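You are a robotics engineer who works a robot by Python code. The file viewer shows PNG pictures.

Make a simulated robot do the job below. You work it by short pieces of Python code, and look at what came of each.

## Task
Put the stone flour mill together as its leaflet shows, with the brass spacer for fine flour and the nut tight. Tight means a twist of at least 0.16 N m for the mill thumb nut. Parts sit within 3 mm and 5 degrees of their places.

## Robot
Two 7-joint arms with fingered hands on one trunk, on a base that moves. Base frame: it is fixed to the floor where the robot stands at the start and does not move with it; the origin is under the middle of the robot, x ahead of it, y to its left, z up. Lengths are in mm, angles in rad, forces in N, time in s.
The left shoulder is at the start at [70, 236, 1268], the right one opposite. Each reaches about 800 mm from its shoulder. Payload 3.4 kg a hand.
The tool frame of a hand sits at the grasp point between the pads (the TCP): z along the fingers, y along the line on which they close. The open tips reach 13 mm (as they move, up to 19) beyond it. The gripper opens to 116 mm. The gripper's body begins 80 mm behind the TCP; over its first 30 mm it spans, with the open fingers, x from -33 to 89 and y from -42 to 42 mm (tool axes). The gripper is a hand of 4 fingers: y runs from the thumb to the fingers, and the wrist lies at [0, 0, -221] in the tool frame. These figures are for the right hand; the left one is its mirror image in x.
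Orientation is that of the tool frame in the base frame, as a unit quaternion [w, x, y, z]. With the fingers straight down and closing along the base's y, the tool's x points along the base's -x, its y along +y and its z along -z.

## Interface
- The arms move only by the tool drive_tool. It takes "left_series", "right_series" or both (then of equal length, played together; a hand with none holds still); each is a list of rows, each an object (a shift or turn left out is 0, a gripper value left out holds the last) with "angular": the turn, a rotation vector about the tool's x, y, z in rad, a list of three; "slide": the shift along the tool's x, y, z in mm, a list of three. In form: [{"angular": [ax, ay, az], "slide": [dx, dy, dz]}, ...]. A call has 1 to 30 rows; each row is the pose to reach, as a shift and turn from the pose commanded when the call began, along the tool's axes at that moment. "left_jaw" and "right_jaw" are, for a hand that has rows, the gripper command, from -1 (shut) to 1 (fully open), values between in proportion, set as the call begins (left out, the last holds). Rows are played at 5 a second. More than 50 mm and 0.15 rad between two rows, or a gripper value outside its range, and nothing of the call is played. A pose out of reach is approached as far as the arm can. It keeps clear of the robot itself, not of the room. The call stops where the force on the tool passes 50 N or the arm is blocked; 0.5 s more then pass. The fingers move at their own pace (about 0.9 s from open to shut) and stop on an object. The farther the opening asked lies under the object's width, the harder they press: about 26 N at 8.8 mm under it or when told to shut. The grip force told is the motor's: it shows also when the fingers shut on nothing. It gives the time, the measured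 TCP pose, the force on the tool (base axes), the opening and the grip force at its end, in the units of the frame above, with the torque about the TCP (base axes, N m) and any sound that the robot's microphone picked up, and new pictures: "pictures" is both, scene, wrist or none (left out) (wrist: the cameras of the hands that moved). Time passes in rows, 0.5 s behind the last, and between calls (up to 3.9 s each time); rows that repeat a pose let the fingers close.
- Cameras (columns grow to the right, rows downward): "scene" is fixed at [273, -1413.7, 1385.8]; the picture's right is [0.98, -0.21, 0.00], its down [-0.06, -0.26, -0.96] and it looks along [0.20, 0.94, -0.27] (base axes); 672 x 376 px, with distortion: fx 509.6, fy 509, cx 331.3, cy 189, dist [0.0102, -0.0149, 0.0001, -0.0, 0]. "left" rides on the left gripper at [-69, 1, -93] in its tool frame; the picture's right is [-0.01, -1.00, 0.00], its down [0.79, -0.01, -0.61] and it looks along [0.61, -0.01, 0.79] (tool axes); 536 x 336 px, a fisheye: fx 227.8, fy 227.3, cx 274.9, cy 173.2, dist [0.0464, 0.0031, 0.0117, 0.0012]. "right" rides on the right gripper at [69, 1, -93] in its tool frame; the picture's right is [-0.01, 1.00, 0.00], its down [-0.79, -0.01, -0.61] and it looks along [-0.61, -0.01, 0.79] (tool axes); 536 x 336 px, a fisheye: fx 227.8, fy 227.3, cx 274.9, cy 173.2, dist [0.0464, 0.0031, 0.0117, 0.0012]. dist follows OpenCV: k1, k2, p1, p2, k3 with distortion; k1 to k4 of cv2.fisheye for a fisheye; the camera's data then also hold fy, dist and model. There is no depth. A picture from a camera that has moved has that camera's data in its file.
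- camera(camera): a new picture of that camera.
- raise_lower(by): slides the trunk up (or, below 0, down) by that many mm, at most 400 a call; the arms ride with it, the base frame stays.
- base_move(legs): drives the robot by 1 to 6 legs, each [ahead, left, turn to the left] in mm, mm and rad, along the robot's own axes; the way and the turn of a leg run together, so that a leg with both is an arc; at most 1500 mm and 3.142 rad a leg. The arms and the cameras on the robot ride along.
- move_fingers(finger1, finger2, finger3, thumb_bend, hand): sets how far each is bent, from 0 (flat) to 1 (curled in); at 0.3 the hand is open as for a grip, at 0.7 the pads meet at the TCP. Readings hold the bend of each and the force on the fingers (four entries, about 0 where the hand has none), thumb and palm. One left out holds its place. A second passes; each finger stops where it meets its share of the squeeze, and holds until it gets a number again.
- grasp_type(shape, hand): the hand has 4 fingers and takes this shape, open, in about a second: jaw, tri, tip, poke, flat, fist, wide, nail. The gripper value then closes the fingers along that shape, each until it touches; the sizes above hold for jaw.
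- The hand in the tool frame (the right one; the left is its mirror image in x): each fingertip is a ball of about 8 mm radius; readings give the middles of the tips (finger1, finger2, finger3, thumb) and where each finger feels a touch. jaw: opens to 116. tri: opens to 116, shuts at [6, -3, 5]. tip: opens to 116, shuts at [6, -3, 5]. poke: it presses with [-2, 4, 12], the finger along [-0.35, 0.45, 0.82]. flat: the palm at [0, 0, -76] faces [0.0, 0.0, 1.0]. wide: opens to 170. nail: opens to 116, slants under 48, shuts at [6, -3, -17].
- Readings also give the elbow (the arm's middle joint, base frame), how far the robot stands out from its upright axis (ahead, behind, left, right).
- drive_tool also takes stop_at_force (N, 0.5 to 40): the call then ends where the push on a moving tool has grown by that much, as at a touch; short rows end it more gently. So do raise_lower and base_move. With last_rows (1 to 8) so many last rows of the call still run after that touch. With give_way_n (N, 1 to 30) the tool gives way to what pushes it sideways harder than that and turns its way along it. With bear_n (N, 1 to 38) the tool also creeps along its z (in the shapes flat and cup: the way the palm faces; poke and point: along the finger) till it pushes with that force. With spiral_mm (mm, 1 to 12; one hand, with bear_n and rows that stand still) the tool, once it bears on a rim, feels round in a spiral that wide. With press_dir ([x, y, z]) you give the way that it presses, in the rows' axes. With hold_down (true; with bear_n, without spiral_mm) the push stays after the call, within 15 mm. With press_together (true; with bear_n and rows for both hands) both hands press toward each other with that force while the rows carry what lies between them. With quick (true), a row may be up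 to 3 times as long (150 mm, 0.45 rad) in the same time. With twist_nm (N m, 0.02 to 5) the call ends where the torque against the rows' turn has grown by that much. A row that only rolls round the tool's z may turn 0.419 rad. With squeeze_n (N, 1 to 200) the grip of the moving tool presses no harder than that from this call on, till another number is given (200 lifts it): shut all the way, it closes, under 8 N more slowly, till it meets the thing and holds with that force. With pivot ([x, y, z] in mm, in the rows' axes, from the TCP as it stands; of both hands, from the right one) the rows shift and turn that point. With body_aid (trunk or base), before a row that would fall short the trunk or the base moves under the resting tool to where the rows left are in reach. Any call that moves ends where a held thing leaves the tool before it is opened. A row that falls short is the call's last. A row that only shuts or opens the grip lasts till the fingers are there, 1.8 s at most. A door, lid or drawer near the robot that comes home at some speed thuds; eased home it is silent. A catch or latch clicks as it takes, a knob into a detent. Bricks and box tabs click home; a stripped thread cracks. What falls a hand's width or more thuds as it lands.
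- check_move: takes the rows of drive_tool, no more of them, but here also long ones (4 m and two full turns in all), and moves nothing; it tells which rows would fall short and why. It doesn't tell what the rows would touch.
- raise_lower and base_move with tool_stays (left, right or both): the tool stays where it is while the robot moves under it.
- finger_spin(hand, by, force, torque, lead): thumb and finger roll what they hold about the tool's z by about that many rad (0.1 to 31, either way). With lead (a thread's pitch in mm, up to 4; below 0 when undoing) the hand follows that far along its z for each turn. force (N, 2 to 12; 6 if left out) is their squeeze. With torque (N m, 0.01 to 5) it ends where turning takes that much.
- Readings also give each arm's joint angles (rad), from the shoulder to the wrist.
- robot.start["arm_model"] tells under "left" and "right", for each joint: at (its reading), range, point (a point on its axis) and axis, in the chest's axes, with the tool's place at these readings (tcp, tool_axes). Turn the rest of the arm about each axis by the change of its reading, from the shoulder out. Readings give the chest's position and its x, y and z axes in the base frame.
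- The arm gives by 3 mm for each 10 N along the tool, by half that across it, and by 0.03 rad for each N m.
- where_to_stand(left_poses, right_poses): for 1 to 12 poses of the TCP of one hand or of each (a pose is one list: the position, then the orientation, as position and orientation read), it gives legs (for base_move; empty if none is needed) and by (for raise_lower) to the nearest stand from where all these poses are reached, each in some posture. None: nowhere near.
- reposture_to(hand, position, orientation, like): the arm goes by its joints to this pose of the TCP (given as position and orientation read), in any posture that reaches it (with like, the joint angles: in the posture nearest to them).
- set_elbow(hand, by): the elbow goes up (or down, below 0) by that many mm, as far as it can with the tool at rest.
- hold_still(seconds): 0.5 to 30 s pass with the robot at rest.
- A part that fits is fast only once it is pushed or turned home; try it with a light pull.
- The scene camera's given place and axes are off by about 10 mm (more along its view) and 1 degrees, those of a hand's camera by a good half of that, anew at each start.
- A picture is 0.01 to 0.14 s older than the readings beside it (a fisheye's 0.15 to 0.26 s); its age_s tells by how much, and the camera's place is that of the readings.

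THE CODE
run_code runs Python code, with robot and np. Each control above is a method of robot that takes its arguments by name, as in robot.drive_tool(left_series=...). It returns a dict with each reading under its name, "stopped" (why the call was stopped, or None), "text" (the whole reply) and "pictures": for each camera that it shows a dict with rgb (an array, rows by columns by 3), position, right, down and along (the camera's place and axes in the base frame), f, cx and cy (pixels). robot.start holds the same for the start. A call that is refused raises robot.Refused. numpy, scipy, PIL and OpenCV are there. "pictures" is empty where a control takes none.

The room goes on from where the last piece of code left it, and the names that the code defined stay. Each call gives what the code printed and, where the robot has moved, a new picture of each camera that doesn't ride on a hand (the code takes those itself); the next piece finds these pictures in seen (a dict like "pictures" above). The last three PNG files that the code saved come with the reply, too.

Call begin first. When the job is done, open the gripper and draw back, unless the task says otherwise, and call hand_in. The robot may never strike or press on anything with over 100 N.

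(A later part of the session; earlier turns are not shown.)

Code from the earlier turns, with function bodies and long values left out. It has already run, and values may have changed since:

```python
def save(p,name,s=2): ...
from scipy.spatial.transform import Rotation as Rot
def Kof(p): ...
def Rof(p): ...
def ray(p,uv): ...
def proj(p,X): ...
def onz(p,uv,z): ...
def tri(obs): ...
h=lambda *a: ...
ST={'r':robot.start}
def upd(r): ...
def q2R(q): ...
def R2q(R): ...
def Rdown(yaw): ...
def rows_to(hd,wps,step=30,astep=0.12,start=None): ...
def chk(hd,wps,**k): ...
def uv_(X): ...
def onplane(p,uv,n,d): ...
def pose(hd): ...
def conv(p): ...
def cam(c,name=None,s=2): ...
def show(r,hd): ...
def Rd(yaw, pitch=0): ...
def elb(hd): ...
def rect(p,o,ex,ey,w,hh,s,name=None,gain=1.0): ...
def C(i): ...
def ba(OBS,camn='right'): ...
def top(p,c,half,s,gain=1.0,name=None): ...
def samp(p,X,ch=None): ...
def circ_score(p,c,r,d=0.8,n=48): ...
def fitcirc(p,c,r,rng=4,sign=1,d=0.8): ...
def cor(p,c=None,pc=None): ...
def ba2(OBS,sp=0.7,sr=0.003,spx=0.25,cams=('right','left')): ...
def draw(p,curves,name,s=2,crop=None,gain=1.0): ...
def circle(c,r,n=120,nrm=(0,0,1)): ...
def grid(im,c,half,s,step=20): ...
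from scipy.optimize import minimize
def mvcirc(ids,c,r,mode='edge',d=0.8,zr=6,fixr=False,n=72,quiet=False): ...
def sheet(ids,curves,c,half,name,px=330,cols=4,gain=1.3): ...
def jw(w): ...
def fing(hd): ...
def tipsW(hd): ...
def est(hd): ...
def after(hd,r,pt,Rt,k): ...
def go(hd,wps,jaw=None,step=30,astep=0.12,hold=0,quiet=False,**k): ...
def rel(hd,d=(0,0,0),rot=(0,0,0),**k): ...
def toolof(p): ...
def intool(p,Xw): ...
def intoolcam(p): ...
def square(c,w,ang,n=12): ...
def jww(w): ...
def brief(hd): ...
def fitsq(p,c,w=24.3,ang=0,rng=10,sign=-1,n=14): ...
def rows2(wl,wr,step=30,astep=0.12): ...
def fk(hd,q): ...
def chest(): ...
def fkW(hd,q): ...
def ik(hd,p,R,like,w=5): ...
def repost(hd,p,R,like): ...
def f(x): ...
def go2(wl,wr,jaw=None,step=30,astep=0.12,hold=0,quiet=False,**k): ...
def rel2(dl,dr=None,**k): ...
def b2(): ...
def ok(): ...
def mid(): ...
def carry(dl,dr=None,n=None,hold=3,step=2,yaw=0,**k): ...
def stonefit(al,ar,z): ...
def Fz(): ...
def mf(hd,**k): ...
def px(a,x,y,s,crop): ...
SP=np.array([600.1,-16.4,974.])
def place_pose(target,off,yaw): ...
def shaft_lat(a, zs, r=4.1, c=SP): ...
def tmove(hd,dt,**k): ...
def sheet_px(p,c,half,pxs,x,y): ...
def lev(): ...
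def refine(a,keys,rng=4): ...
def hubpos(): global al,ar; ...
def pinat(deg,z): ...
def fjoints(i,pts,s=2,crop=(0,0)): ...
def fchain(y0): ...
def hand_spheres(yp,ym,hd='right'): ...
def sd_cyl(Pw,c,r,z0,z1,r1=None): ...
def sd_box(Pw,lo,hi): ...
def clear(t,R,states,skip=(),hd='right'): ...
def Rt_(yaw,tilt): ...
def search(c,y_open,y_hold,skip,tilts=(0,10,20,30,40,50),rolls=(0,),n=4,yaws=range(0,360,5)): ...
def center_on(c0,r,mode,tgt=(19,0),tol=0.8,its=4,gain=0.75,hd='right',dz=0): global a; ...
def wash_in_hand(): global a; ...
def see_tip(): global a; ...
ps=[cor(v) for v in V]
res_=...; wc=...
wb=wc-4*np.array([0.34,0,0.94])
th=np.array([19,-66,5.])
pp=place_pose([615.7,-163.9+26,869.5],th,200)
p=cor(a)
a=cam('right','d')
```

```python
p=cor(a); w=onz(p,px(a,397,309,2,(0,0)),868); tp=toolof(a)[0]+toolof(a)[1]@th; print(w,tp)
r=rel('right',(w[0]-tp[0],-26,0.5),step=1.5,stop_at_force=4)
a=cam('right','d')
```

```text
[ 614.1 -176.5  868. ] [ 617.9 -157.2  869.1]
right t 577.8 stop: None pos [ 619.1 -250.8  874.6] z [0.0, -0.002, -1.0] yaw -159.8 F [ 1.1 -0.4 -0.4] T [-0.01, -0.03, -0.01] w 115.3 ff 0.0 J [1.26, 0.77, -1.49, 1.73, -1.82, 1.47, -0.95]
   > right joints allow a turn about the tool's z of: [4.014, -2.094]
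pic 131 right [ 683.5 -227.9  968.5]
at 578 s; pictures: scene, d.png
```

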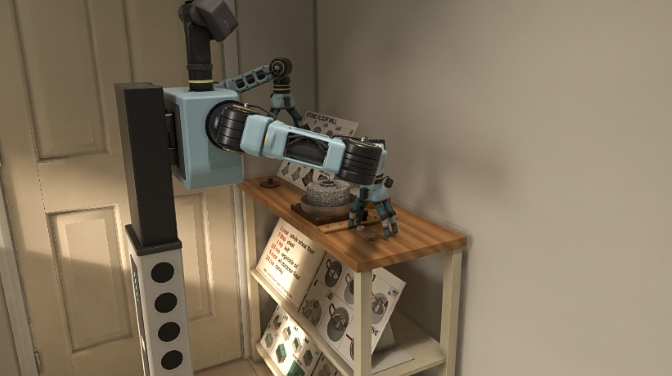

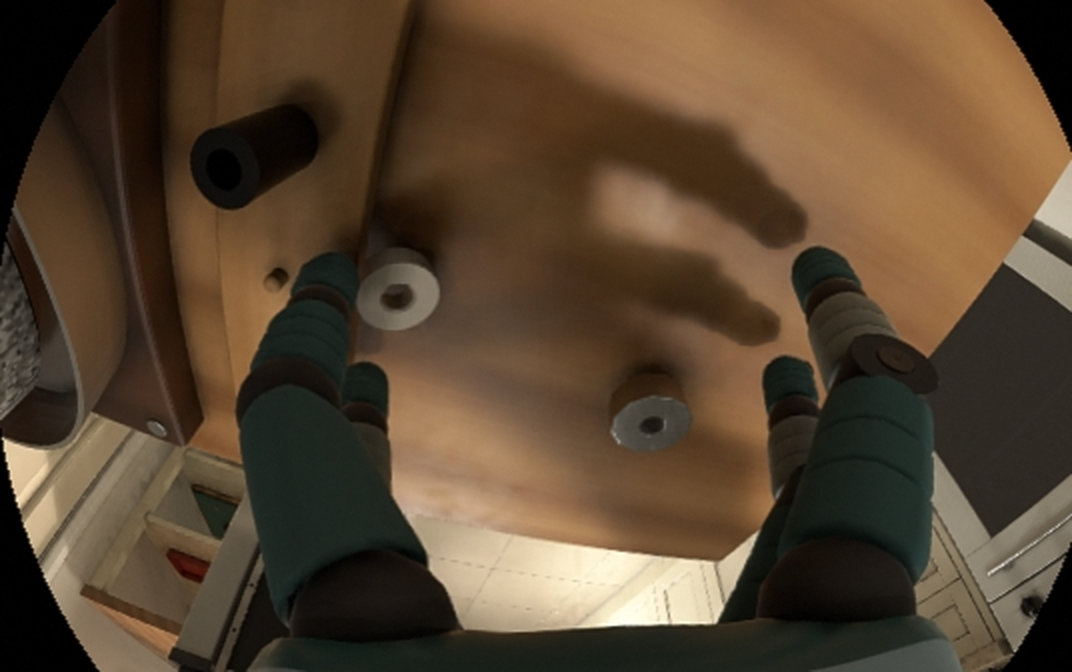

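```python
r=rel('right',(-1,-16,0),step=1.5,stop_at_force=4,hold=2)
a1=cam('right')
r=rel('right',(0,0,50),step=10,quiet=True)
go('right',[place_pose([610,-208,915],[19,0,5],265)],jaw=jw(44),hold=3)
a=cam('right'); ps=[cor(a1),cor(a)]
w=mvcirc(ps,[609,-205,858],12.2,'edge',1.0,zr=2,fixr=True)
sheet(ps,[circle(w[:3],12.2,40),circle(w[:3]-[0,0,8],12.2,40)],w[:3],35,'s1',560,2,1.5);
```

```text
right t 580.6 stop: None pos [ 617.8 -266.9  875.3] z [0.0, -0.002, -1.0] yaw -159.8 F [0.4 0.1 0. ] T [0.0, 0.0, -0.03] w 115.3 ff 0.1 J [1.25, 0.81, -1.49, 1.75, -1.82, 1.46, -0.98]
   > right joints allow a turn about the tool's z of: [4.014, -1.92]
right t 584.9 stop: None pos [ 608.9 -227.1  920. ] z [-0.001, -0.003, -1.0] yaw -95.1 F [-1.3  0.8  0.3] T [-0.0, -0.01, -0.02] w 43.4 ff 0.0 J [1.35, 0.74, -1.5, 1.8, -1.74, 1.53, -1.99]
   > right joints allow a turn about the tool's z of: [5.061, -0.873]
circ [ 608.1 -202.7  855.8   12.2] -0.844
at 585 s; pictures: scene, s1.png
```

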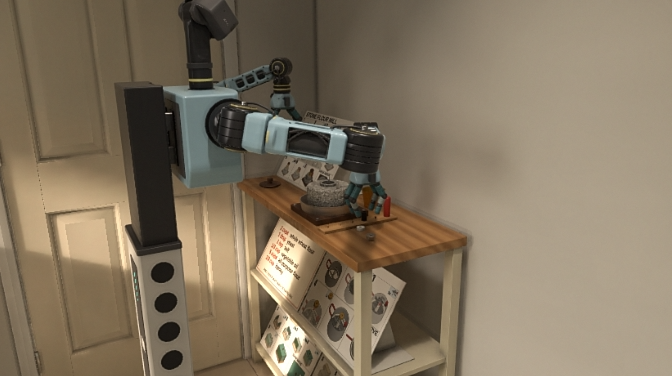

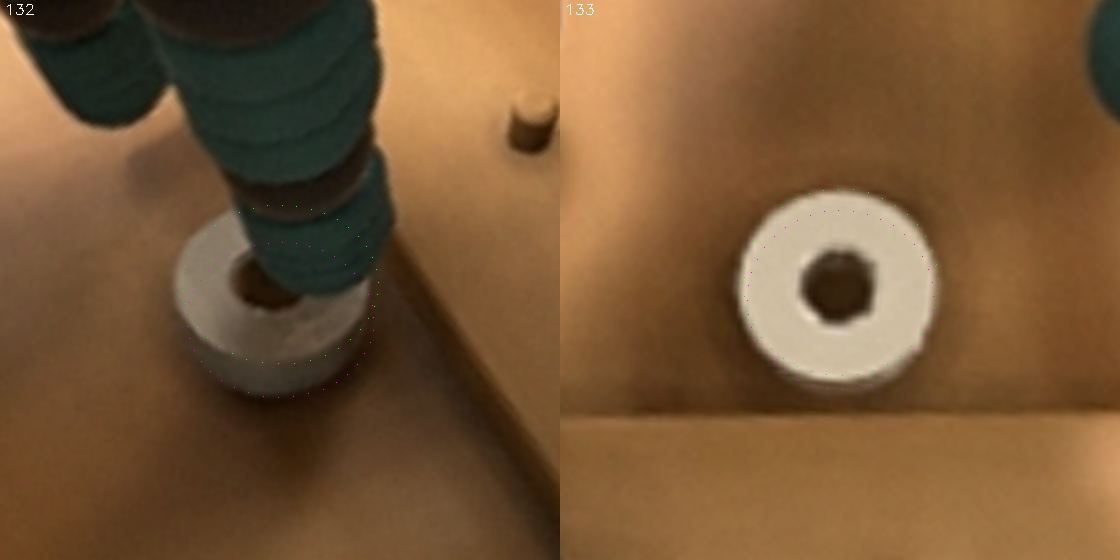

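```python
WASH=np.array([608.1,-202.7,857.5])
r=upd(robot.grasp_type(shape='nail',hand='right'))
go('right',[place_pose(WASH+[0,0,50],[19,0,-15],268)],jaw=jw(35),hold=5); fing('right')
go('right',[place_pose(WASH+[0,0,18],[19,0,-15],268)],step=5,hold=2,stop_at_force=3)
c,e=center_on(WASH,12.2,'edge')
r=rel('right',(0,0,-10),step=2,stop_at_force=2.5,hold=1)
c,e=center_on(WASH,12.2,'edge',tol=1.0,its=2)
r=rel('right',(0,0,-11),step=1,stop_at_force=2.5); fing('right')
a=cam('right'); p=cor(a); c=mvcirc([p],WASH,12.2,'edge',0.6,zr=1,fixr=True); print(intool(a,c[:3]))
draw(p,[circle(c[:3],12.2,50)],'d',4,(150,80,420,260),1.5);
```

```text
right t 587.6 stop: None pos [ 608.7 -223.1  892. ] z [0.0, 0.003, -1.0] yaw -92.1 F [0.8 0.2 0.2] T [0.01, 0.02, 0.0] w 35.5 ff 0.0 J [1.31, 0.72, -1.53, 1.78, -1.79, 1.48, -2.04]
   > right joints allow a turn about the tool's z of: [5.236, -0.873]
bend [0.61, 0.61, 0.62, 0.48] ff [0.0, 0.0, 0.1, 0.1, 0.1, 0.0] tips [[19.2, 25.2, -17.6], [-19.3, 24.7, -15.9], [-19.4, -24.9, -15.7], [18.4, -24.8, -16.9]] {}
right t 589.6 stop: None pos [ 606.9 -222.   862.1] z [0.0, 0.003, -1.0] yaw -92.1 F [-0.6  0.5  0.8] T [-0.05, -0.03, 0.01] w 34.7 ff 0.1 J [1.26, 0.7, -1.56, 1.74, -1.83, 1.42, -2.05]
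   > right joints allow a turn about the tool's z of: [5.411, -0.873]
in tool [19.5  0.9  4.1] world [ 608.3 -201.8  857.5]
in tool [18.1  0.3  5.1] world [ 608.8 -201.4  857.5]
in tool [18.2  0.4  5.2] world [ 608.7 -202.4  857.5]
in tool [18.5  0.3  5.2] world [ 608.6 -202.2  857.5]
right t 593.2 stop: None pos [ 608.6 -221.9  850.6] z [0.001, 0.006, -1.0] yaw -92.3 F [-1.1  0.2  0.5] T [-0.0, 0.03, 0.01] w 34.7 ff 0.1 J [1.25, 0.7, -1.57, 1.72, -1.85, 1.4, -2.06]
   > right joints allow a turn about the tool's z of: [5.585, -0.873]
in tool [20.  -0.7 -6.4] world [ 609.5 -201.7  857.5]
in tool [19.  -0.  -6.8] world [ 610.2 -202.8  857.5]
right t 596.7 stop: stopped in row 11 (right hand): the force on the tool changed by as much as was asked; the commanded pose now lies on the row's line, as far along as the tool got pos [ 606.4 -220.   843. ] z [0.001, 0.006, -1.0] yaw -92.0 F [-0.3 -0.5  0.7] T [0.01, -0.01, 0.01] w 34.5 ff 0.0 J [1.23, 0.69, -1.57, 1.71, -1.86, 1.39, -2.06]
   > right joints allow a turn about the tool's z of: [5.585, -0.873]
   > stopped in row 11 (right hand): the force on the tool changed by as much as was asked; the commanded pose now lies on the row's line, as far along as the tool got
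bend [0.61, 0.62, 0.61, 0.48] ff [0.0, 0.1, 0.1, 0.1, 0.0, 0.0] tips [[19.2, 25.2, -17.6], [-18.7, 26.0, -17.4], [-18.5, -25.1, -16.9], [18.4, -24.8, -16.9]] {}
circ [ 608.7 -201.8  859.    12.2] -1.117
[ 19.3   0.8 -15.8]
at 597 s; pictures: scene, d.png
```

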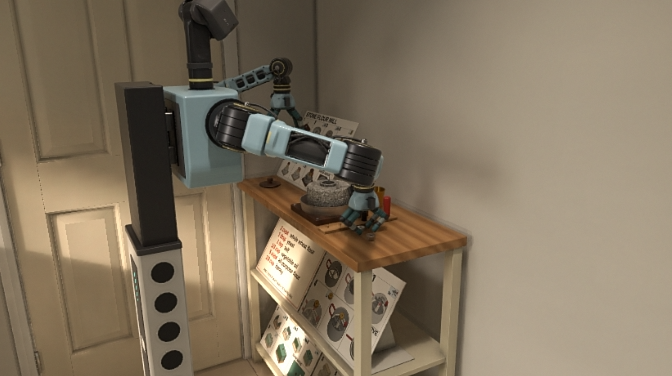

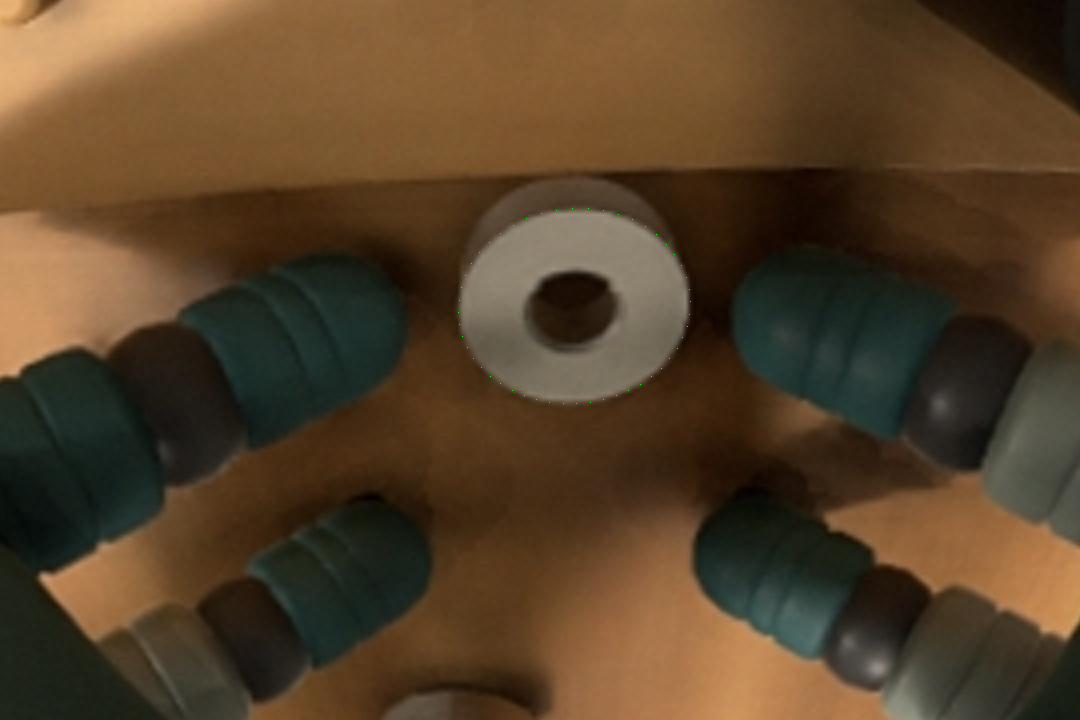

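```python
r=rel('right',(0,0,0),hold=3,bear_n=3); fing('right')
r=rel('right',(0,0,0),jaw=-1,squeeze_n=5,hold=11,bear_n=3); fing('right')
r=rel('right',(0,0,8),step=2,hold=3); fing('right')
a=cam('right'); q=intoolcam(a); c=mvcirc([q],[19,0,15.5],12.2,'edge',0.6,zr=1,fixr=True)
draw(q,[circle(c[:3],12.2,50)],'d',4,(150,80,420,260),1.5);
```

```text
right t 597.7 stop: None pos [ 606.2 -220.2  842.6] z [0.0, 0.003, -1.0] yaw -92.2 F [-0.6 -0.   2.3] T [0.01, 0.05, -0.01] w 34.0 ff 0.1 J [1.23, 0.69, -1.58, 1.7, -1.86, 1.39, -2.06]
   > right joints allow a turn about the tool's z of: [5.585, -0.873]
bend [0.61, 0.62, 0.62, 0.48] ff [0.5, 0.4, 2.0, 0.0, 0.1, 0.0] tips [[19.2, 25.2, -17.6], [-18.7, 26.0, -17.4], [-18.5, -25.1, -16.9], [18.4, -24.8, -16.9]] {'right_touch': [[16.5, 23.9, -8.2], [-22.1, 24.0, -8.2], [-19.9, -24.1, -7.7], None]}
right t 601.2 stop: None pos [ 607.7 -220.8  840.4] z [-0.0, 0.007, -1.0] yaw -92.2 F [-1.   0.2  4.2] T [0.05, 0.0, 0.01] w 13.8 ff 5.3 J [1.23, 0.69, -1.58, 1.7, -1.86, 1.38, -2.06]
   > right joints allow a turn about the tool's z of: [5.585, -0.873]
bend [0.68, 0.76, 0.76, 0.48] ff [5.7, 0.0, 0.1, 0.1, 6.2, 0.0] tips [[19.3, 19.3, -17.6], [-19.0, 6.1, -18.4], [-19.0, -6.4, -19.3], [18.8, -18.5, -17.4]] {'right_touch': [[17.6, 12.1, -16.4], None, None, [18.4, -13.3, -14.5]]}
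right t 602.6 stop: None pos [ 606.1 -220.9  846.1] z [0.001, 0.006, -1.0] yaw -92.2 F [ 0.3 -1.4 -0.7] T [-0.02, -0.01, -0.03] w 13.5 ff 5.0 J [1.24, 0.69, -1.57, 1.72, -1.86, 1.4, -2.05]
   > right joints allow a turn about the tool's z of: [5.585, -0.873]
bend [0.68, 0.76, 0.76, 0.48] ff [3.7, 0.0, 0.0, 0.0, 3.8, 0.0] tips [[19.3, 19.3, -17.6], [-19.0, 6.1, -18.4], [-19.0, -6.4, -19.3], [18.8, -18.5, -17.4]] {'right_touch': [[18.6, 12.8, -16.2], None, None, [17.7, -12.5, -16.3]]}
circ [19.2 -0.9 16.5 12.2] -0.935
at 603 s; pictures: scene, d.png
```

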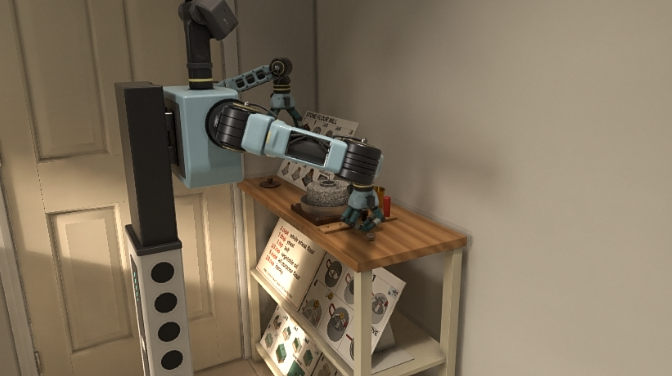

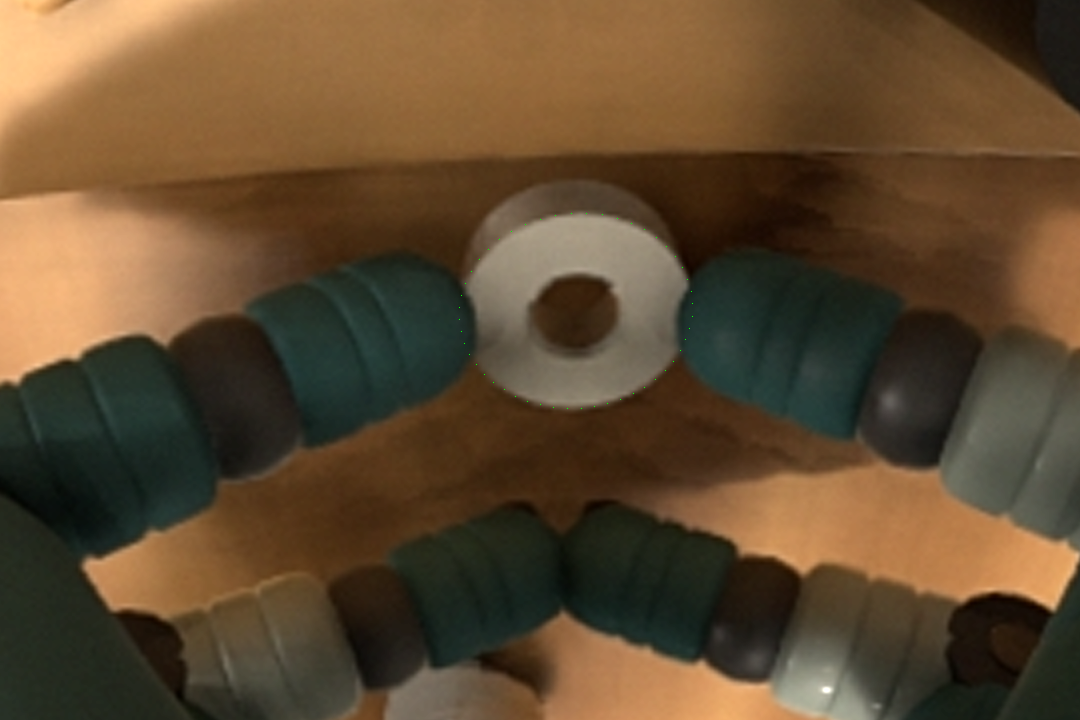

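```python
def held(): return min(ST['r']['right_finger forces'][0],ST['r']['right_finger forces'][4])>1.5
r=rel('right',(0,0,16),step=2,hold=1,quiet=True); print(held(),r['stopped'])
offn=[19.2,0.9,-8.5]
r=go('right',[place_pose([587,-290.5,872],offn,268)],step=4,hold=2); print(held())
a=cam('right'); p=cor(a); t,R=toolof(a)
draw(p,[circle([587,-290.5,863],14,50),circle([587,-290.5,850],14,50)],'d',4,(150,60,420,240),1.5);
```

```text
True None
right t 609.8 stop: None pos [ 586.8 -309.1  865.4] z [0.005, -0.007, -1.0] yaw -92.1 F [ 0.   0.7 -0.3] T [0.03, -0.02, -0.03] w 13.5 ff 4.8 J [1.24, 0.99, -1.55, 1.89, -1.83, 1.39, -2.18]
   > right joints allow a turn about the tool's z of: [5.236, -0.698]
True
at 610 s; pictures: scene, d.png
```

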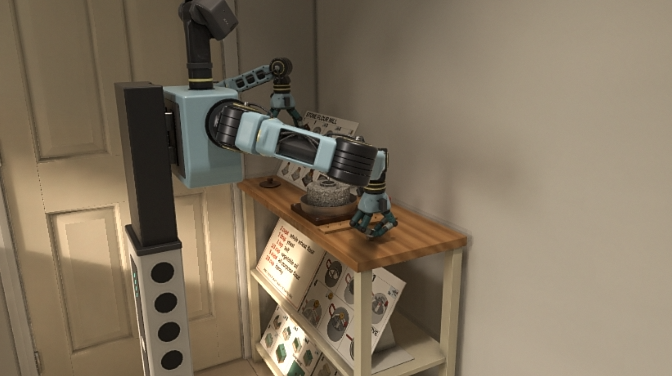

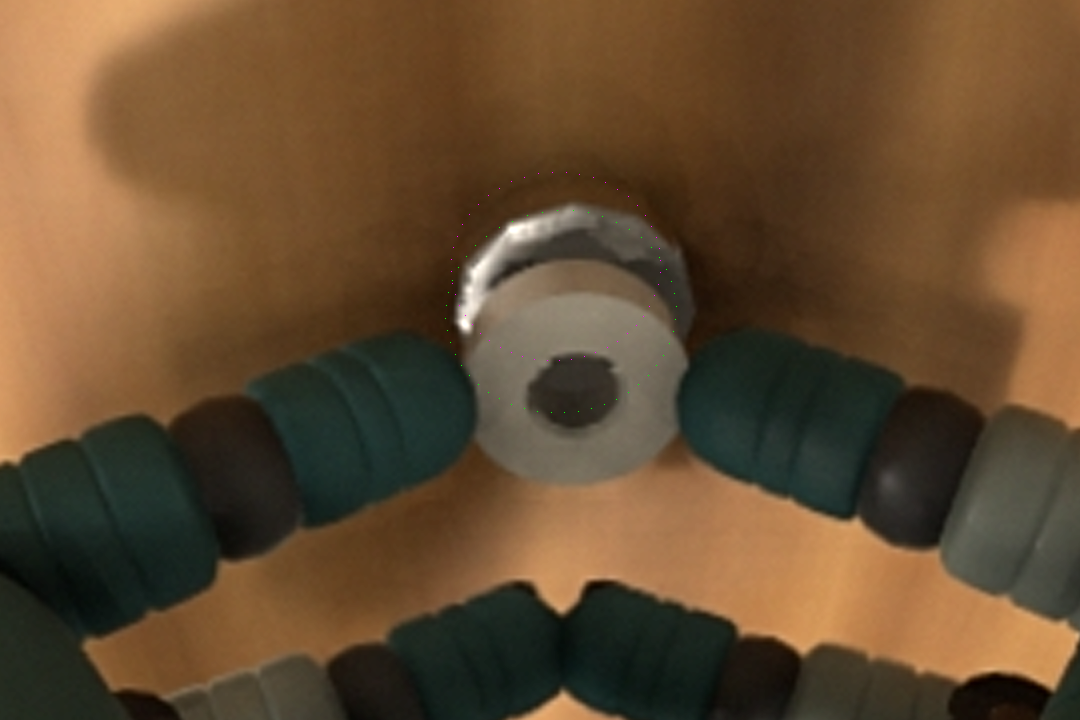

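```python
r=tmove('right',(0.8,0.8,0),hold=1,quiet=True)
r=rel('right',(0,0,-15),step=0.8,stop_at_force=1.8); fing('right')
r=rel('right',(0,0,0),jaw=jw(38),hold=6,quiet=True)
r=rel('right',(0,0,50),step=6,quiet=True)
r=upd(robot.grasp_type(shape='jaw',hand='right'))
WASH=np.array([587.5,-290.5,871.])
go('right',[place_pose(WASH+[0,0,35],[19,0,0],200)],jaw=jw(36),hold=3,quiet=True)
go('right',[place_pose(WASH+[0,0,17],[19,0,0],200)],step=4,hold=2,quiet=True)
c,e=center_on(WASH,4.3,'dark')
draw(cor(a),[circle(c,12.2,50)],'d',5,(200,60,380,200),1.5);
```

```text
right t 613.2 stop: stopped in row 11 (right hand): the force on the tool changed by as much as was asked; the commanded pose now lies on the row's line, as far along as the tool got pos [ 587.2 -308.   856.9] z [0.002, -0.006, -1.0] yaw -92.2 F [-0.2 -0.3  2.3] T [0.03, 0.04, -0.04] w 13.5 ff 4.7 J [1.23, 0.98, -1.55, 1.88, -1.84, 1.38, -2.18]
   > right joints allow a turn about the tool's z of: [5.236, -0.698]
   > stopped in row 11 (right hand): the force on the tool changed by as much as was asked; the commanded pose now lies on the row's line, as far along as the tool got
bend [0.68, 0.76, 0.76, 0.48] ff [4.3, 0.0, 0.1, 0.0, 4.0, 0.0] tips [[19.3, 19.3, -17.6], [-19.0, 6.1, -18.4], [-19.0, -6.4, -19.3], [19.6, -16.8, -18.1]] {'right_touch': [[20.1, 12.7, -15.9], None, None, [18.1, -11.9, -15.6]]}
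in tool [20.8  0.6 19.1] world [ 587.2 -289.6  871. ]
in tool [19.8  0.5 18.4] world [ 587.7 -289.8  871. ]
in tool [18.5 -0.9 18.1] world [ 587.2 -290.3  871. ]
in tool [17.4 -0.4 18.2] world [ 586.5 -291.1  871. ]
in tool [18.2  0.3 19. ] world [ 586.7 -291.   871. ]
at 626 s; pictures: scene, d.png
```

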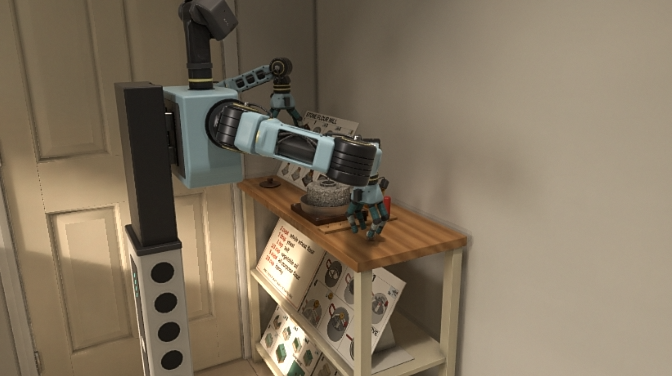

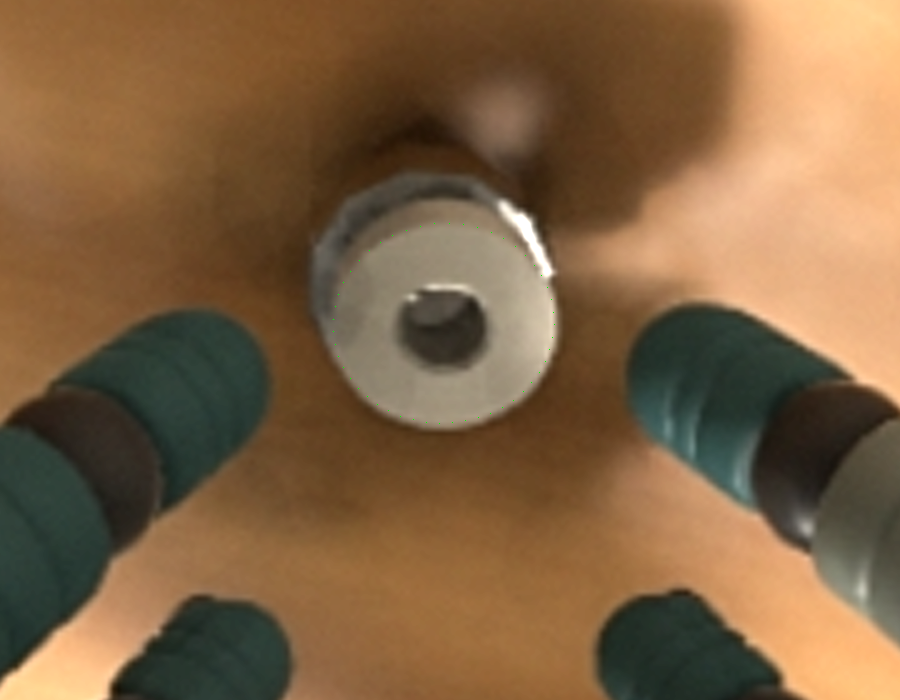

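```python
p=cor(a); c=mvcirc([p],[586.7,-291,872],12.2,'edge',0.6,zr=1,fixr=True); e=intool(a,c[:3]); print(e)
r=rel('right',(0,0,-(e[2]-2.3)),step=2,hold=2,stop_at_force=2.5)
a=cam('right'); p=cor(a); c=mvcirc([p],c[:3],12.2,'edge',0.6,zr=1,fixr=True); e=intool(a,c[:3]); print(e)
if abs(e[0]-19)>1 or abs(e[2]-2.3)>1.2:
    tmove('right',np.array([e[0]-19,e[1],e[2]-2.3])*0.8,hold=2,quiet=True)
    a=cam('right'); p=cor(a); c=mvcirc([p],c[:3],12.2,'edge',0.6,zr=1,fixr=True); e=intool(a,c[:3]); print(e)
r=rel('right',(0,0,0),jaw=-1,squeeze_n=7,hold=11); fing('right')
r=rel('right',(0,0,12),step=2,hold=3); fing('right')
a=cam('right'); q=intoolcam(a); c=mvcirc([q],[19,0,-2.5],12.2,'edge',0.6,zr=1,fixr=True)
draw(q,[circle(c[:3],12.2,50),circle(c[:3]-[0,0,8],12.2,50)],'d',5,(200,80,380,220),1.5);
```

```text
circ [ 588.4 -290.2  875.6   12.2] -0.861
[20.   0.1 14.4]
right t 627.8 stop: None pos [ 569.8 -296.5  876.6] z [-0.002, 0.002, -1.0] yaw -159.6 F [ 0.4 -0.3 -0.6] T [-0.01, 0.01, 0.04] w 34.7 ff 0.0 J [1.22, 1.01, -1.49, 1.97, -1.83, 1.44, -0.95]
   > right joints allow a turn about the tool's z of: [4.014, -2.094]
circ [ 588.4 -290.5  873.7   12.2] -0.914
[19.9  0.   3.1]
right t 631.0 stop: None pos [ 569.7 -296.5  876.7] z [-0.002, 0.002, -1.0] yaw -159.6 F [-0.2 -0.4  0.4] T [0.03, 0.01, 0.01] w 12.1 ff 5.4 J [1.22, 1.01, -1.49, 1.97, -1.83, 1.44, -0.95]
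   > right joints allow a turn about the tool's z of: [4.014, -2.094]
bend [0.63, 0.7, 0.72, 0.63] ff [4.9, 0.0, 0.0, 0.0, 5.0, 0.1] tips [[19.4, 18.3, 5.7], [-19.5, 7.6, 3.7], [-18.7, -3.9, 3.7], [18.6, -17.6, 3.7]] {'right_touch': [[18.8, 12.2, 4.5], None, None, [19.3, -12.5, 4.7]]}
right t 632.9 stop: None pos [ 571.2 -297.8  887.7] z [-0.002, 0.002, -1.0] yaw -159.6 F [ 0.3 -0.1 -0.4] T [0.01, 0.02, 0.03] w 12.0 ff 6.2 J [1.23, 1.01, -1.48, 1.98, -1.81, 1.46, -0.95]
   > right joints allow a turn about the tool's z of: [4.014, -2.094]
bend [0.63, 0.7, 0.72, 0.63] ff [5.9, 0.0, 0.0, 0.1, 6.0, 0.0] tips [[19.4, 18.3, 5.7], [-19.7, 6.3, 3.2], [-18.7, -3.9, 3.7], [18.6, -17.6, 3.7]] {'right_touch': [[21.0, 11.4, 5.5], None, None, [19.8, -11.9, 5.0]]}
circ [20.4 -0.  -3.9 12.2] -0.64
at 633 s; pictures: scene, d.png
```

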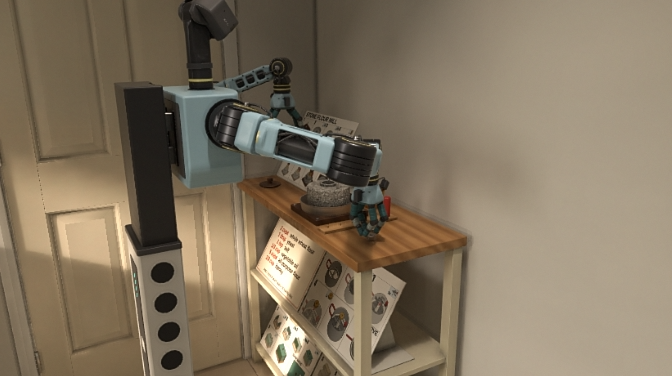

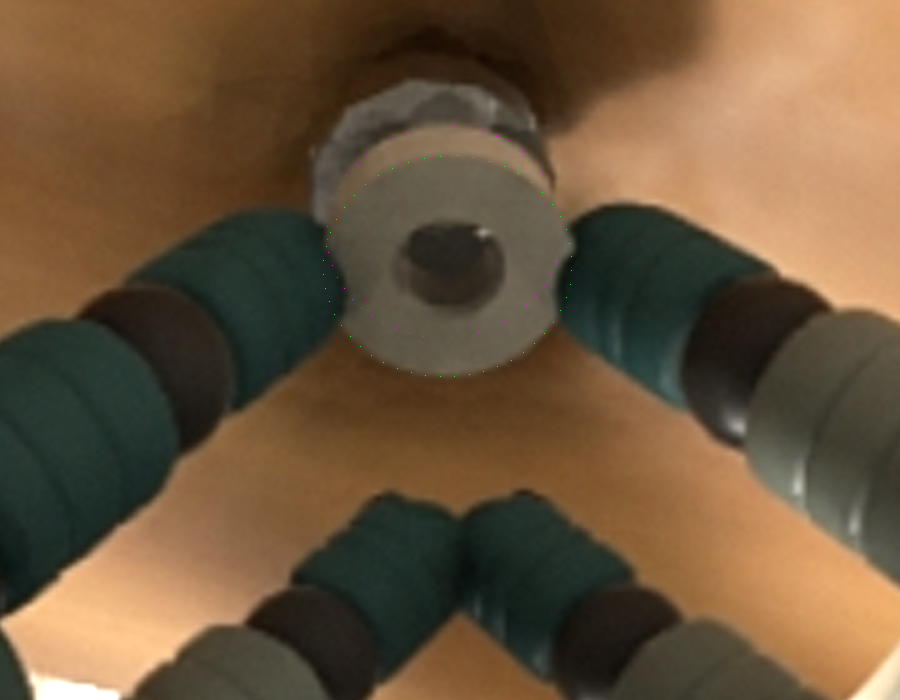

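```python
r=rel('right',(0,0,-16),step=0.8,stop_at_force=1.8)
r=rel('right',(0,0,0),jaw=jw(33),hold=6,quiet=True)
for it in range(3):
    a=cam('right'); p=cor(a); c=mvcirc([p],[588.4,-290.5,873.3],12.2,'edge',0.6,zr=1,fixr=True); e=intool(a,c[:3]); print(e)
    err=np.array([e[0]-19,e[1],e[2]-1.0])
    if abs(err[0])<0.8 and abs(err[1])<1 and abs(err[2])<0.9: break
    tmove('right',err*0.8,hold=2,quiet=True)
r=rel('right',(0,0,0),jaw=-1,squeeze_n=7,hold=11); fing('right')
r=rel('right',(0,0,12),step=2,hold=3); fing('right')
a=cam('right'); q=intoolcam(a); c=mvcirc([q],[19,0,-1.5],12.2,'edge',0.6,zr=1,fixr=True)
draw(q,[circle(c[:3],12.2,50),circle(c[:3]-[0,0,8],12.2,50)],'d',5,(200,80,380,220),1.5);
```

```text
right t 637.0 stop: stopped in row 18 (right hand): the force on the tool changed by as much as was asked; the commanded pose now lies on the row's line, as far along as the tool got pos [ 568.4 -296.2  877. ] z [-0.0, 0.002, -1.0] yaw -159.6 F [1.4 0.3 1.7] T [0.0, 0.0, 0.0] w 12.1 ff 5.8 J [1.21, 1.01, -1.49, 1.98, -1.84, 1.44, -0.95]
   > right joints allow a turn about the tool's z of: [4.014, -2.094]
   > stopped in row 18 (right hand): the force on the tool changed by as much as was asked; the commanded pose now lies on the row's line, as far along as the tool got
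circ [ 593.1 -287.7  879.9   12.2] -0.877
[25.9 -0.8 -4.8]
circ [ 590.2 -289.   876.4   12.2] -0.913
[17.  -0.4  3.9]
circ [ 587.8 -290.1  874.1   12.2] -0.909
[16.3  0.2  4.2]
right t 644.4 stop: None pos [ 570.4 -296.8  874.6] z [-0.002, 0.002, -1.0] yaw -159.6 F [0.8 0.5 0.7] T [-0.01, 0.01, 0.0] w 13.3 ff 7.0 J [1.21, 1.0, -1.49, 1.97, -1.84, 1.44, -0.95]
   > right joints allow a turn about the tool's z of: [4.014, -2.094]
bend [0.63, 0.71, 0.71, 0.63] ff [6.3, 0.0, 0.0, 0.1, 6.1, 0.1] tips [[18.9, 17.6, 5.4], [-18.9, 5.6, 3.1], [-18.6, -6.5, 4.0], [19.6, -17.3, 3.8]] {'right_touch': [[18.4, 13.0, 5.0], None, None, [19.4, -12.2, 5.1]]}
right t 646.3 stop: None pos [ 570.4 -296.1  887.2] z [-0.002, 0.002, -1.0] yaw -159.6 F [ 0.4 -0.2  0.1] T [-0.02, -0.02, -0.01] w 13.2 ff 6.7 J [1.23, 1.01, -1.47, 1.98, -1.82, 1.46, -0.95]
   > right joints allow a turn about the tool's z of: [4.014, -2.094]
bend [0.63, 0.71, 0.71, 0.63] ff [6.1, 0.0, 0.0, 0.0, 6.1, 0.0] tips [[18.9, 17.6, 5.4], [-18.9, 5.6, 3.1], [-18.6, -6.5, 4.0], [19.6, -17.3, 3.8]] {'right_touch': [[17.2, 11.3, 4.2], None, None, [19.1, -12.6, 4.6]]}
circ [19.  -0.6 -1.7 12.2] -0.69
at 646 s; pictures: scene, d.png
```

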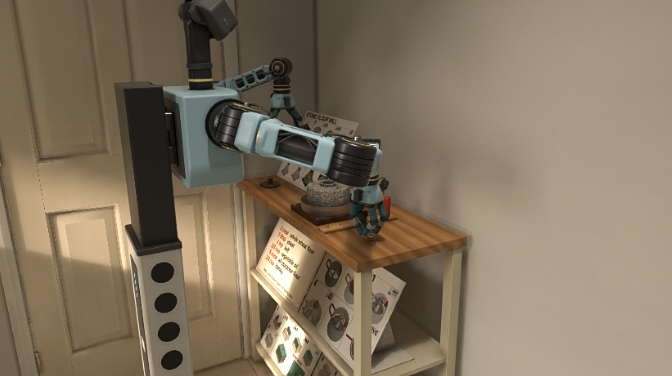

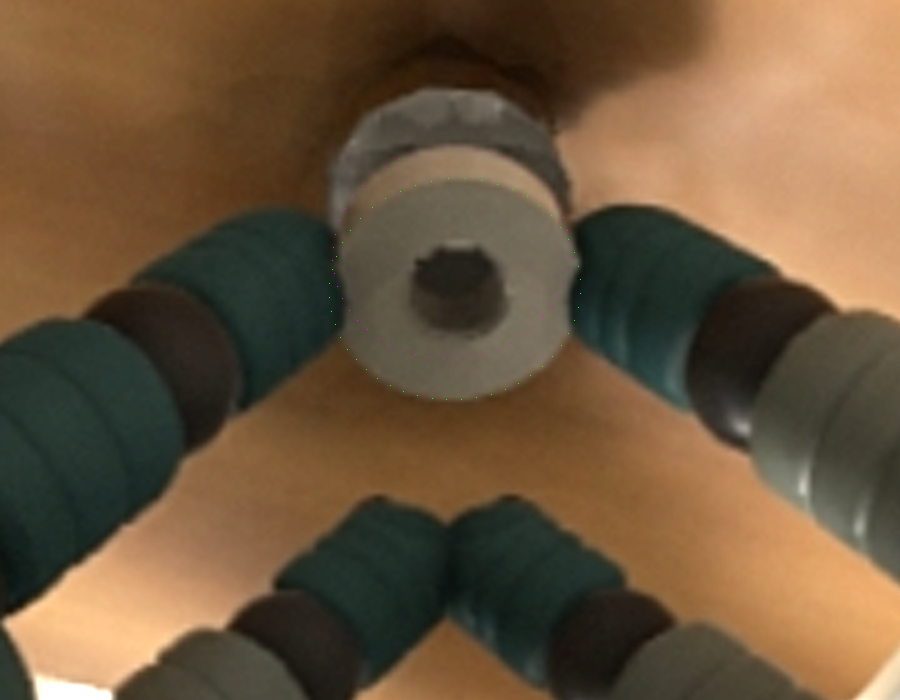

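```python
offw=np.array([19.0,0.6,9.7])
r=rel('right',(0,0,125),step=8,quiet=True); print(held(),r['stopped'])
if held():
    r=go('right',[place_pose(SP+[0,0,30],offw,200)],step=12,hold=2); print(held())
def tipfit(p,c):
    return mvcirc([p],[c[0],c[1],974],2.9,'dark',0.5,zr=0,fixr=True,quiet=True)
p,eye,e=see_tip(); t,R=toolof(a); tp=tipfit(p,eye); print(tp,intool(a,tp[:3]))
draw(p,[circle(eye[:3],20.5,60),circle(tp[:3],3,20),circle(t+R@np.array([19,.6,1.7]),12.2,40)],'d',5,(190,50,380,220),1.5);
```

```text
True None
right t 655.3 stop: None pos [ 584.2  -21.2 1014.6] z [-0.002, -0.0, -1.0] yaw -160.2 F [-0.5 -0.  -0.1] T [0.05, -0.04, 0.03] w 13.2 ff 6.8 J [1.51, 0.09, -1.39, 1.46, -1.66, 1.73, -0.56]
   > right joints allow a turn about the tool's z of: [3.491, -2.443]
True
circ [601.2 -16.6 954.6  20.5] -0.641
spindle in tool (from eye) [17.4  1.6 40.8]
[598.6  -6.4 974.    2.9] [18.5 -8.9 40.8]
at 655 s; pictures: scene, d.png
```

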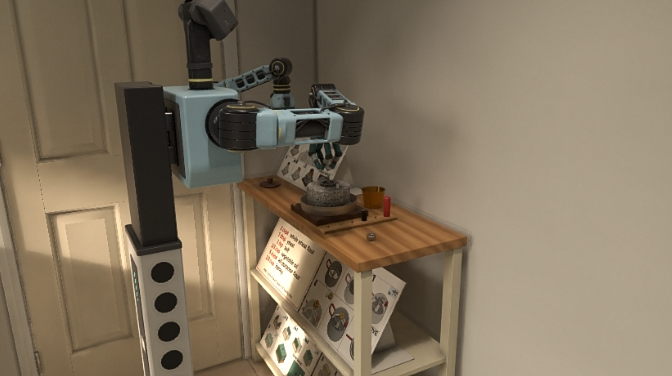

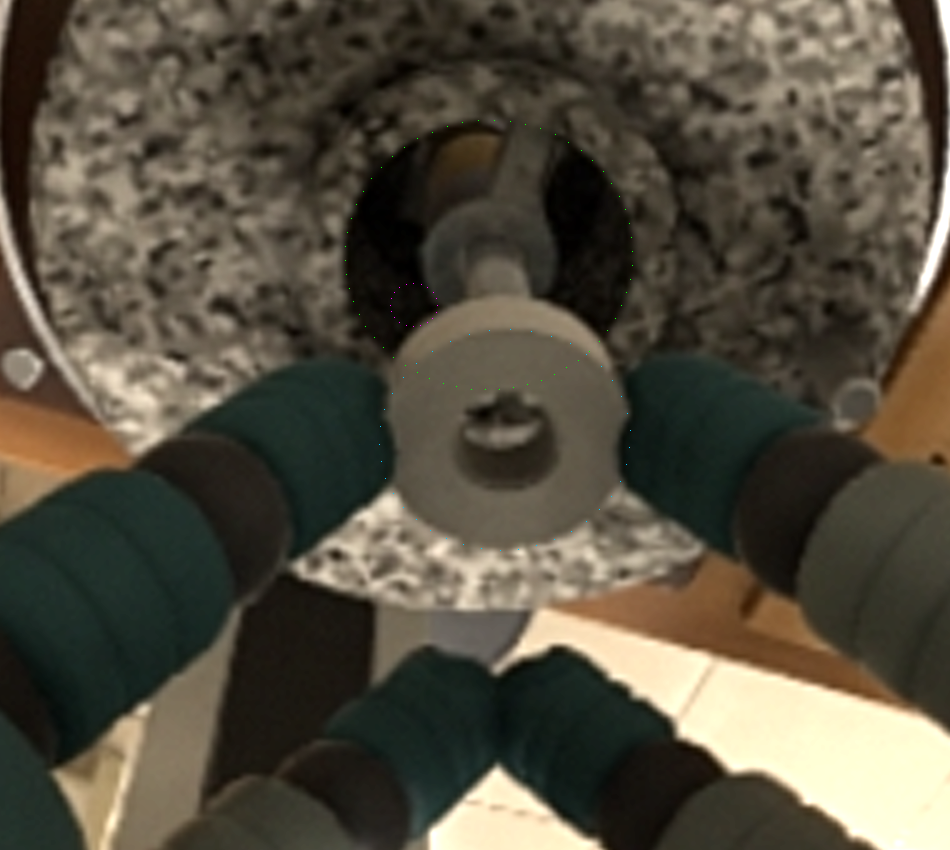

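```python
def arcfit(p,c,r,ang0,half,mode='dark',d=0.7):
    th=np.radians(ang0+np.linspace(-half,half,60)); e=np.c_[np.cos(th),np.sin(th),0*th]; c=np.array(c,float)
    def sc(x,d):
        cc=np.array([x[0],x[1],c[2]]); v=np.log(samp(p,np.r_[cc+e*(r-d),cc+e*(r+d)]).sum(1)+20); g=v[60:]-v[:60]
        g=g if mode=='dark' else (-g if mode=='bright' else np.abs(g))
        return -np.mean(np.sign(g)*np.sqrt(np.abs(g)))
    x=c[:2].copy()
    for dd,st in((2.5,2),(d,.6)):
        s=minimize(sc,x,args=(dd,),method='Nelder-Mead',options=dict(initial_simplex=np.vstack([x,x+st*np.eye(2)]),xatol=.03,fatol=1e-4)); x=s.x
    return np.array([x[0],x[1],c[2]]),-s.fun
def servo_eye(tgt,tol=0.6,its=5,half=85):
    global a
    for it in range(its+1):
        a=cam('right'); p=cor(a); t,R=toolof(a); ang=np.degrees(np.arctan2(R[1,0],R[0,0]))
        c,s=arcfit(p,[600.1,-16.4,954.6],20.5,ang,half); e=intool(a,[c[0],c[1],974]); err=np.array([e[0]-tgt[0],e[1]-tgt[1],0]); print('spindle in tool',e,round(s,2))
        if np.linalg.norm(err)<tol or it==its: break
        tmove('right',err*0.6,hold=2,quiet=True)
    return c,e
r=tmove('right',(-1.0,0.6,25),step=4,hold=1,stop_at_force=2)
c,e=servo_eye((19,0.3))
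p=cor(a); t,R=toolof(a)
draw(p,[circle(c,20.5,60),circle([c[0],c[1],974],3,20),circle(t+R@np.array([19,.6,9.7]),4.4,30)],'d',5,(190,50,380,220),1.5);
```

```text
right t 657.2 stop: None pos [583.  -22.8 988.8] z [-0.004, 0.002, -1.0] yaw -160.2 F [ 0.8 -0.6  0.7] T [-0.0, 0.03, 0.01] w 13.2 ff 6.8 J [1.47, 0.09, -1.43, 1.47, -1.69, 1.69, -0.56]
   > right joints allow a turn about the tool's z of: [3.665, -2.443]
spindle in tool [18.6  2.4 16.4] 0.8
spindle in tool [18.9  0.7 16.5] 0.77
at 658 s; pictures: scene, d.png
```

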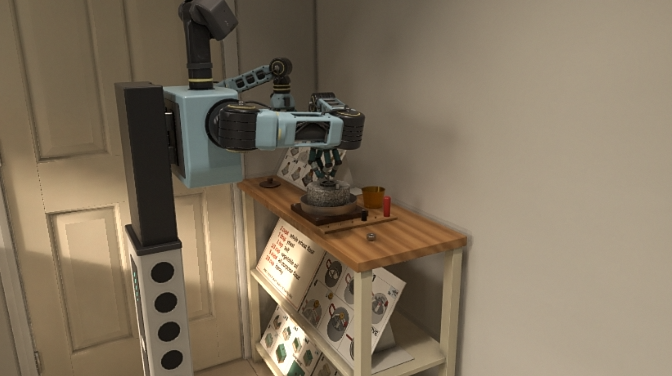

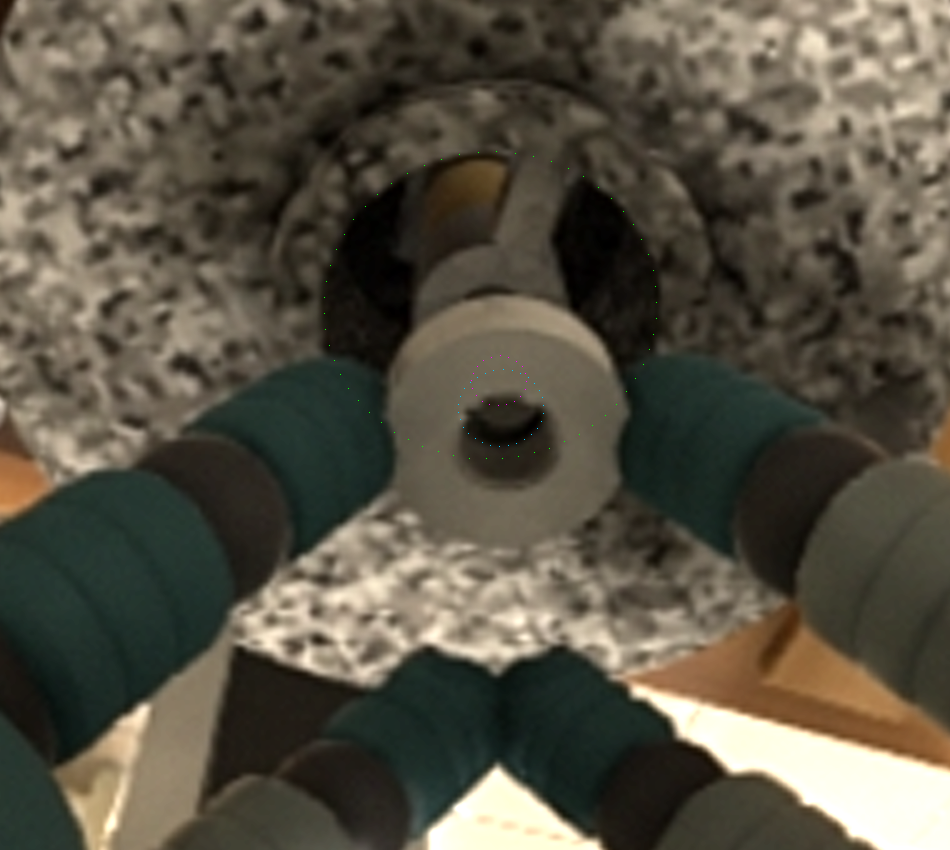

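```python
SP[2]=977
r=rel('right',(0,0,-24),step=0.9,stop_at_force=2.2); fing('right')
a=cam('right'); p=cor(a); t,R=toolof(a)
draw(p,[circle(t+R@np.array([19,.6,1.7]),12.2,30)],'d',5,(190,50,380,220),1.5);
```

```text
right t 663.7 stop: None pos [583.5 -23.7 965. ] z [-0.002, -0.0, -1.0] yaw -160.2 F [-1.7 -0.1  1.1] T [-0.01, -0.02, -0.05] w 13.8 ff 7.0 J [1.43, 0.1, -1.46, 1.47, -1.72, 1.65, -0.56]
   > right joints allow a turn about the tool's z of: [3.665, -2.443]
bend [0.64, 0.71, 0.71, 0.63] ff [7.4, 0.0, 0.0, 0.0, 6.8, 0.0] tips [[18.8, 18.4, 3.9], [-18.9, 5.6, 3.1], [-18.6, -6.5, 4.0], [19.6, -17.3, 3.8]] {'right_touch': [[17.7, 12.0, 2.9], None, None, [19.2, -12.1, 3.7]]}
at 664 s; pictures: scene, d.png
```

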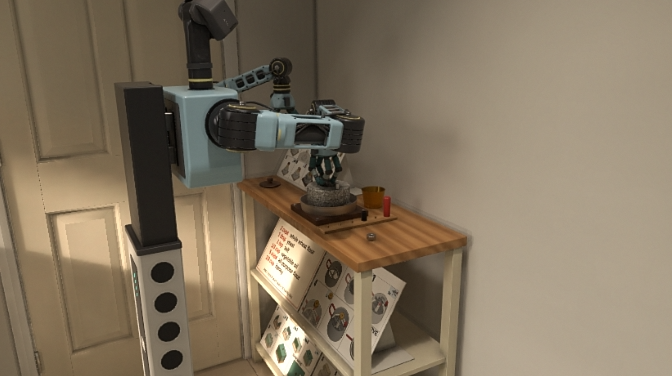

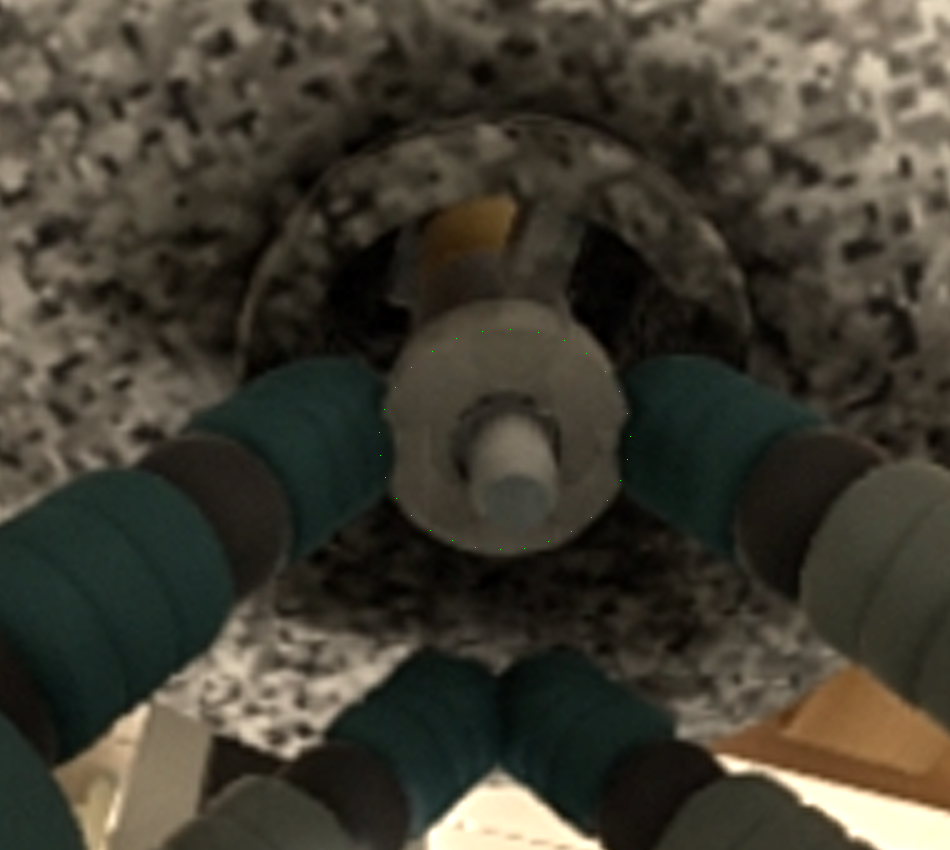

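```python
r=rel('right',(0,0,5),step=1.5,hold=1,quiet=True)
r=rel('right',(0,0,0),jaw=jw(36),hold=6,quiet=True)
r=rel('right',(0,0,40),step=8,hold=2)
a=cam('right'); p=cor(a); t,R=toolof(a)
c,s=arcfit(p,[600.1,-16.4,954.6],20.5,20,100); print(c)
draw(p,[circle(c,20.5,60),circle([c[0],c[1],963],12.2,40),circle([c[0],c[1],977],2.7,20),circle(pinat(-90,962),4,20)],'d',5,(190,30,380,200),1.5);
NUT2=np.array([587.3,-290.3,864.5])
go('right',[place_pose(NUT2+[0,0,140],[19,0,0],200)],quiet=True)
go('right',[place_pose(NUT2+[0,0,20],[19,0,0],200)],jaw=jw(40),step=15,hold=2,quiet=True)
c,e=center_on(NUT2,14,'edge')
draw(cor(a),[circle(c,14,50)],'d2',5,(200,60,380,200),1.5);
```

```text
right t 668.6 stop: None pos [ 584.2  -22.9 1010.6] z [-0.004, 0.002, -1.0] yaw -160.2 F [ 0.   0.  -0.3] T [0.0, 0.0, 0.0] w 36.5 ff 0.1 J [1.5, 0.1, -1.4, 1.48, -1.66, 1.72, -0.55]
   > right joints allow a turn about the tool's z of: [3.491, -2.443]
[600.5 -17.2 954.6]
in tool [22.5  0.4 20.5] world [ 588.5 -290.6  864.5]
in tool [20.7 -0.6 19.8] world [ 588.9 -290.6  864.5]
in tool [19.3 -0.  19.4] world [ 589.2 -289.3  864.5]
at 675 s; pictures: scene, d.png, d2.png
```

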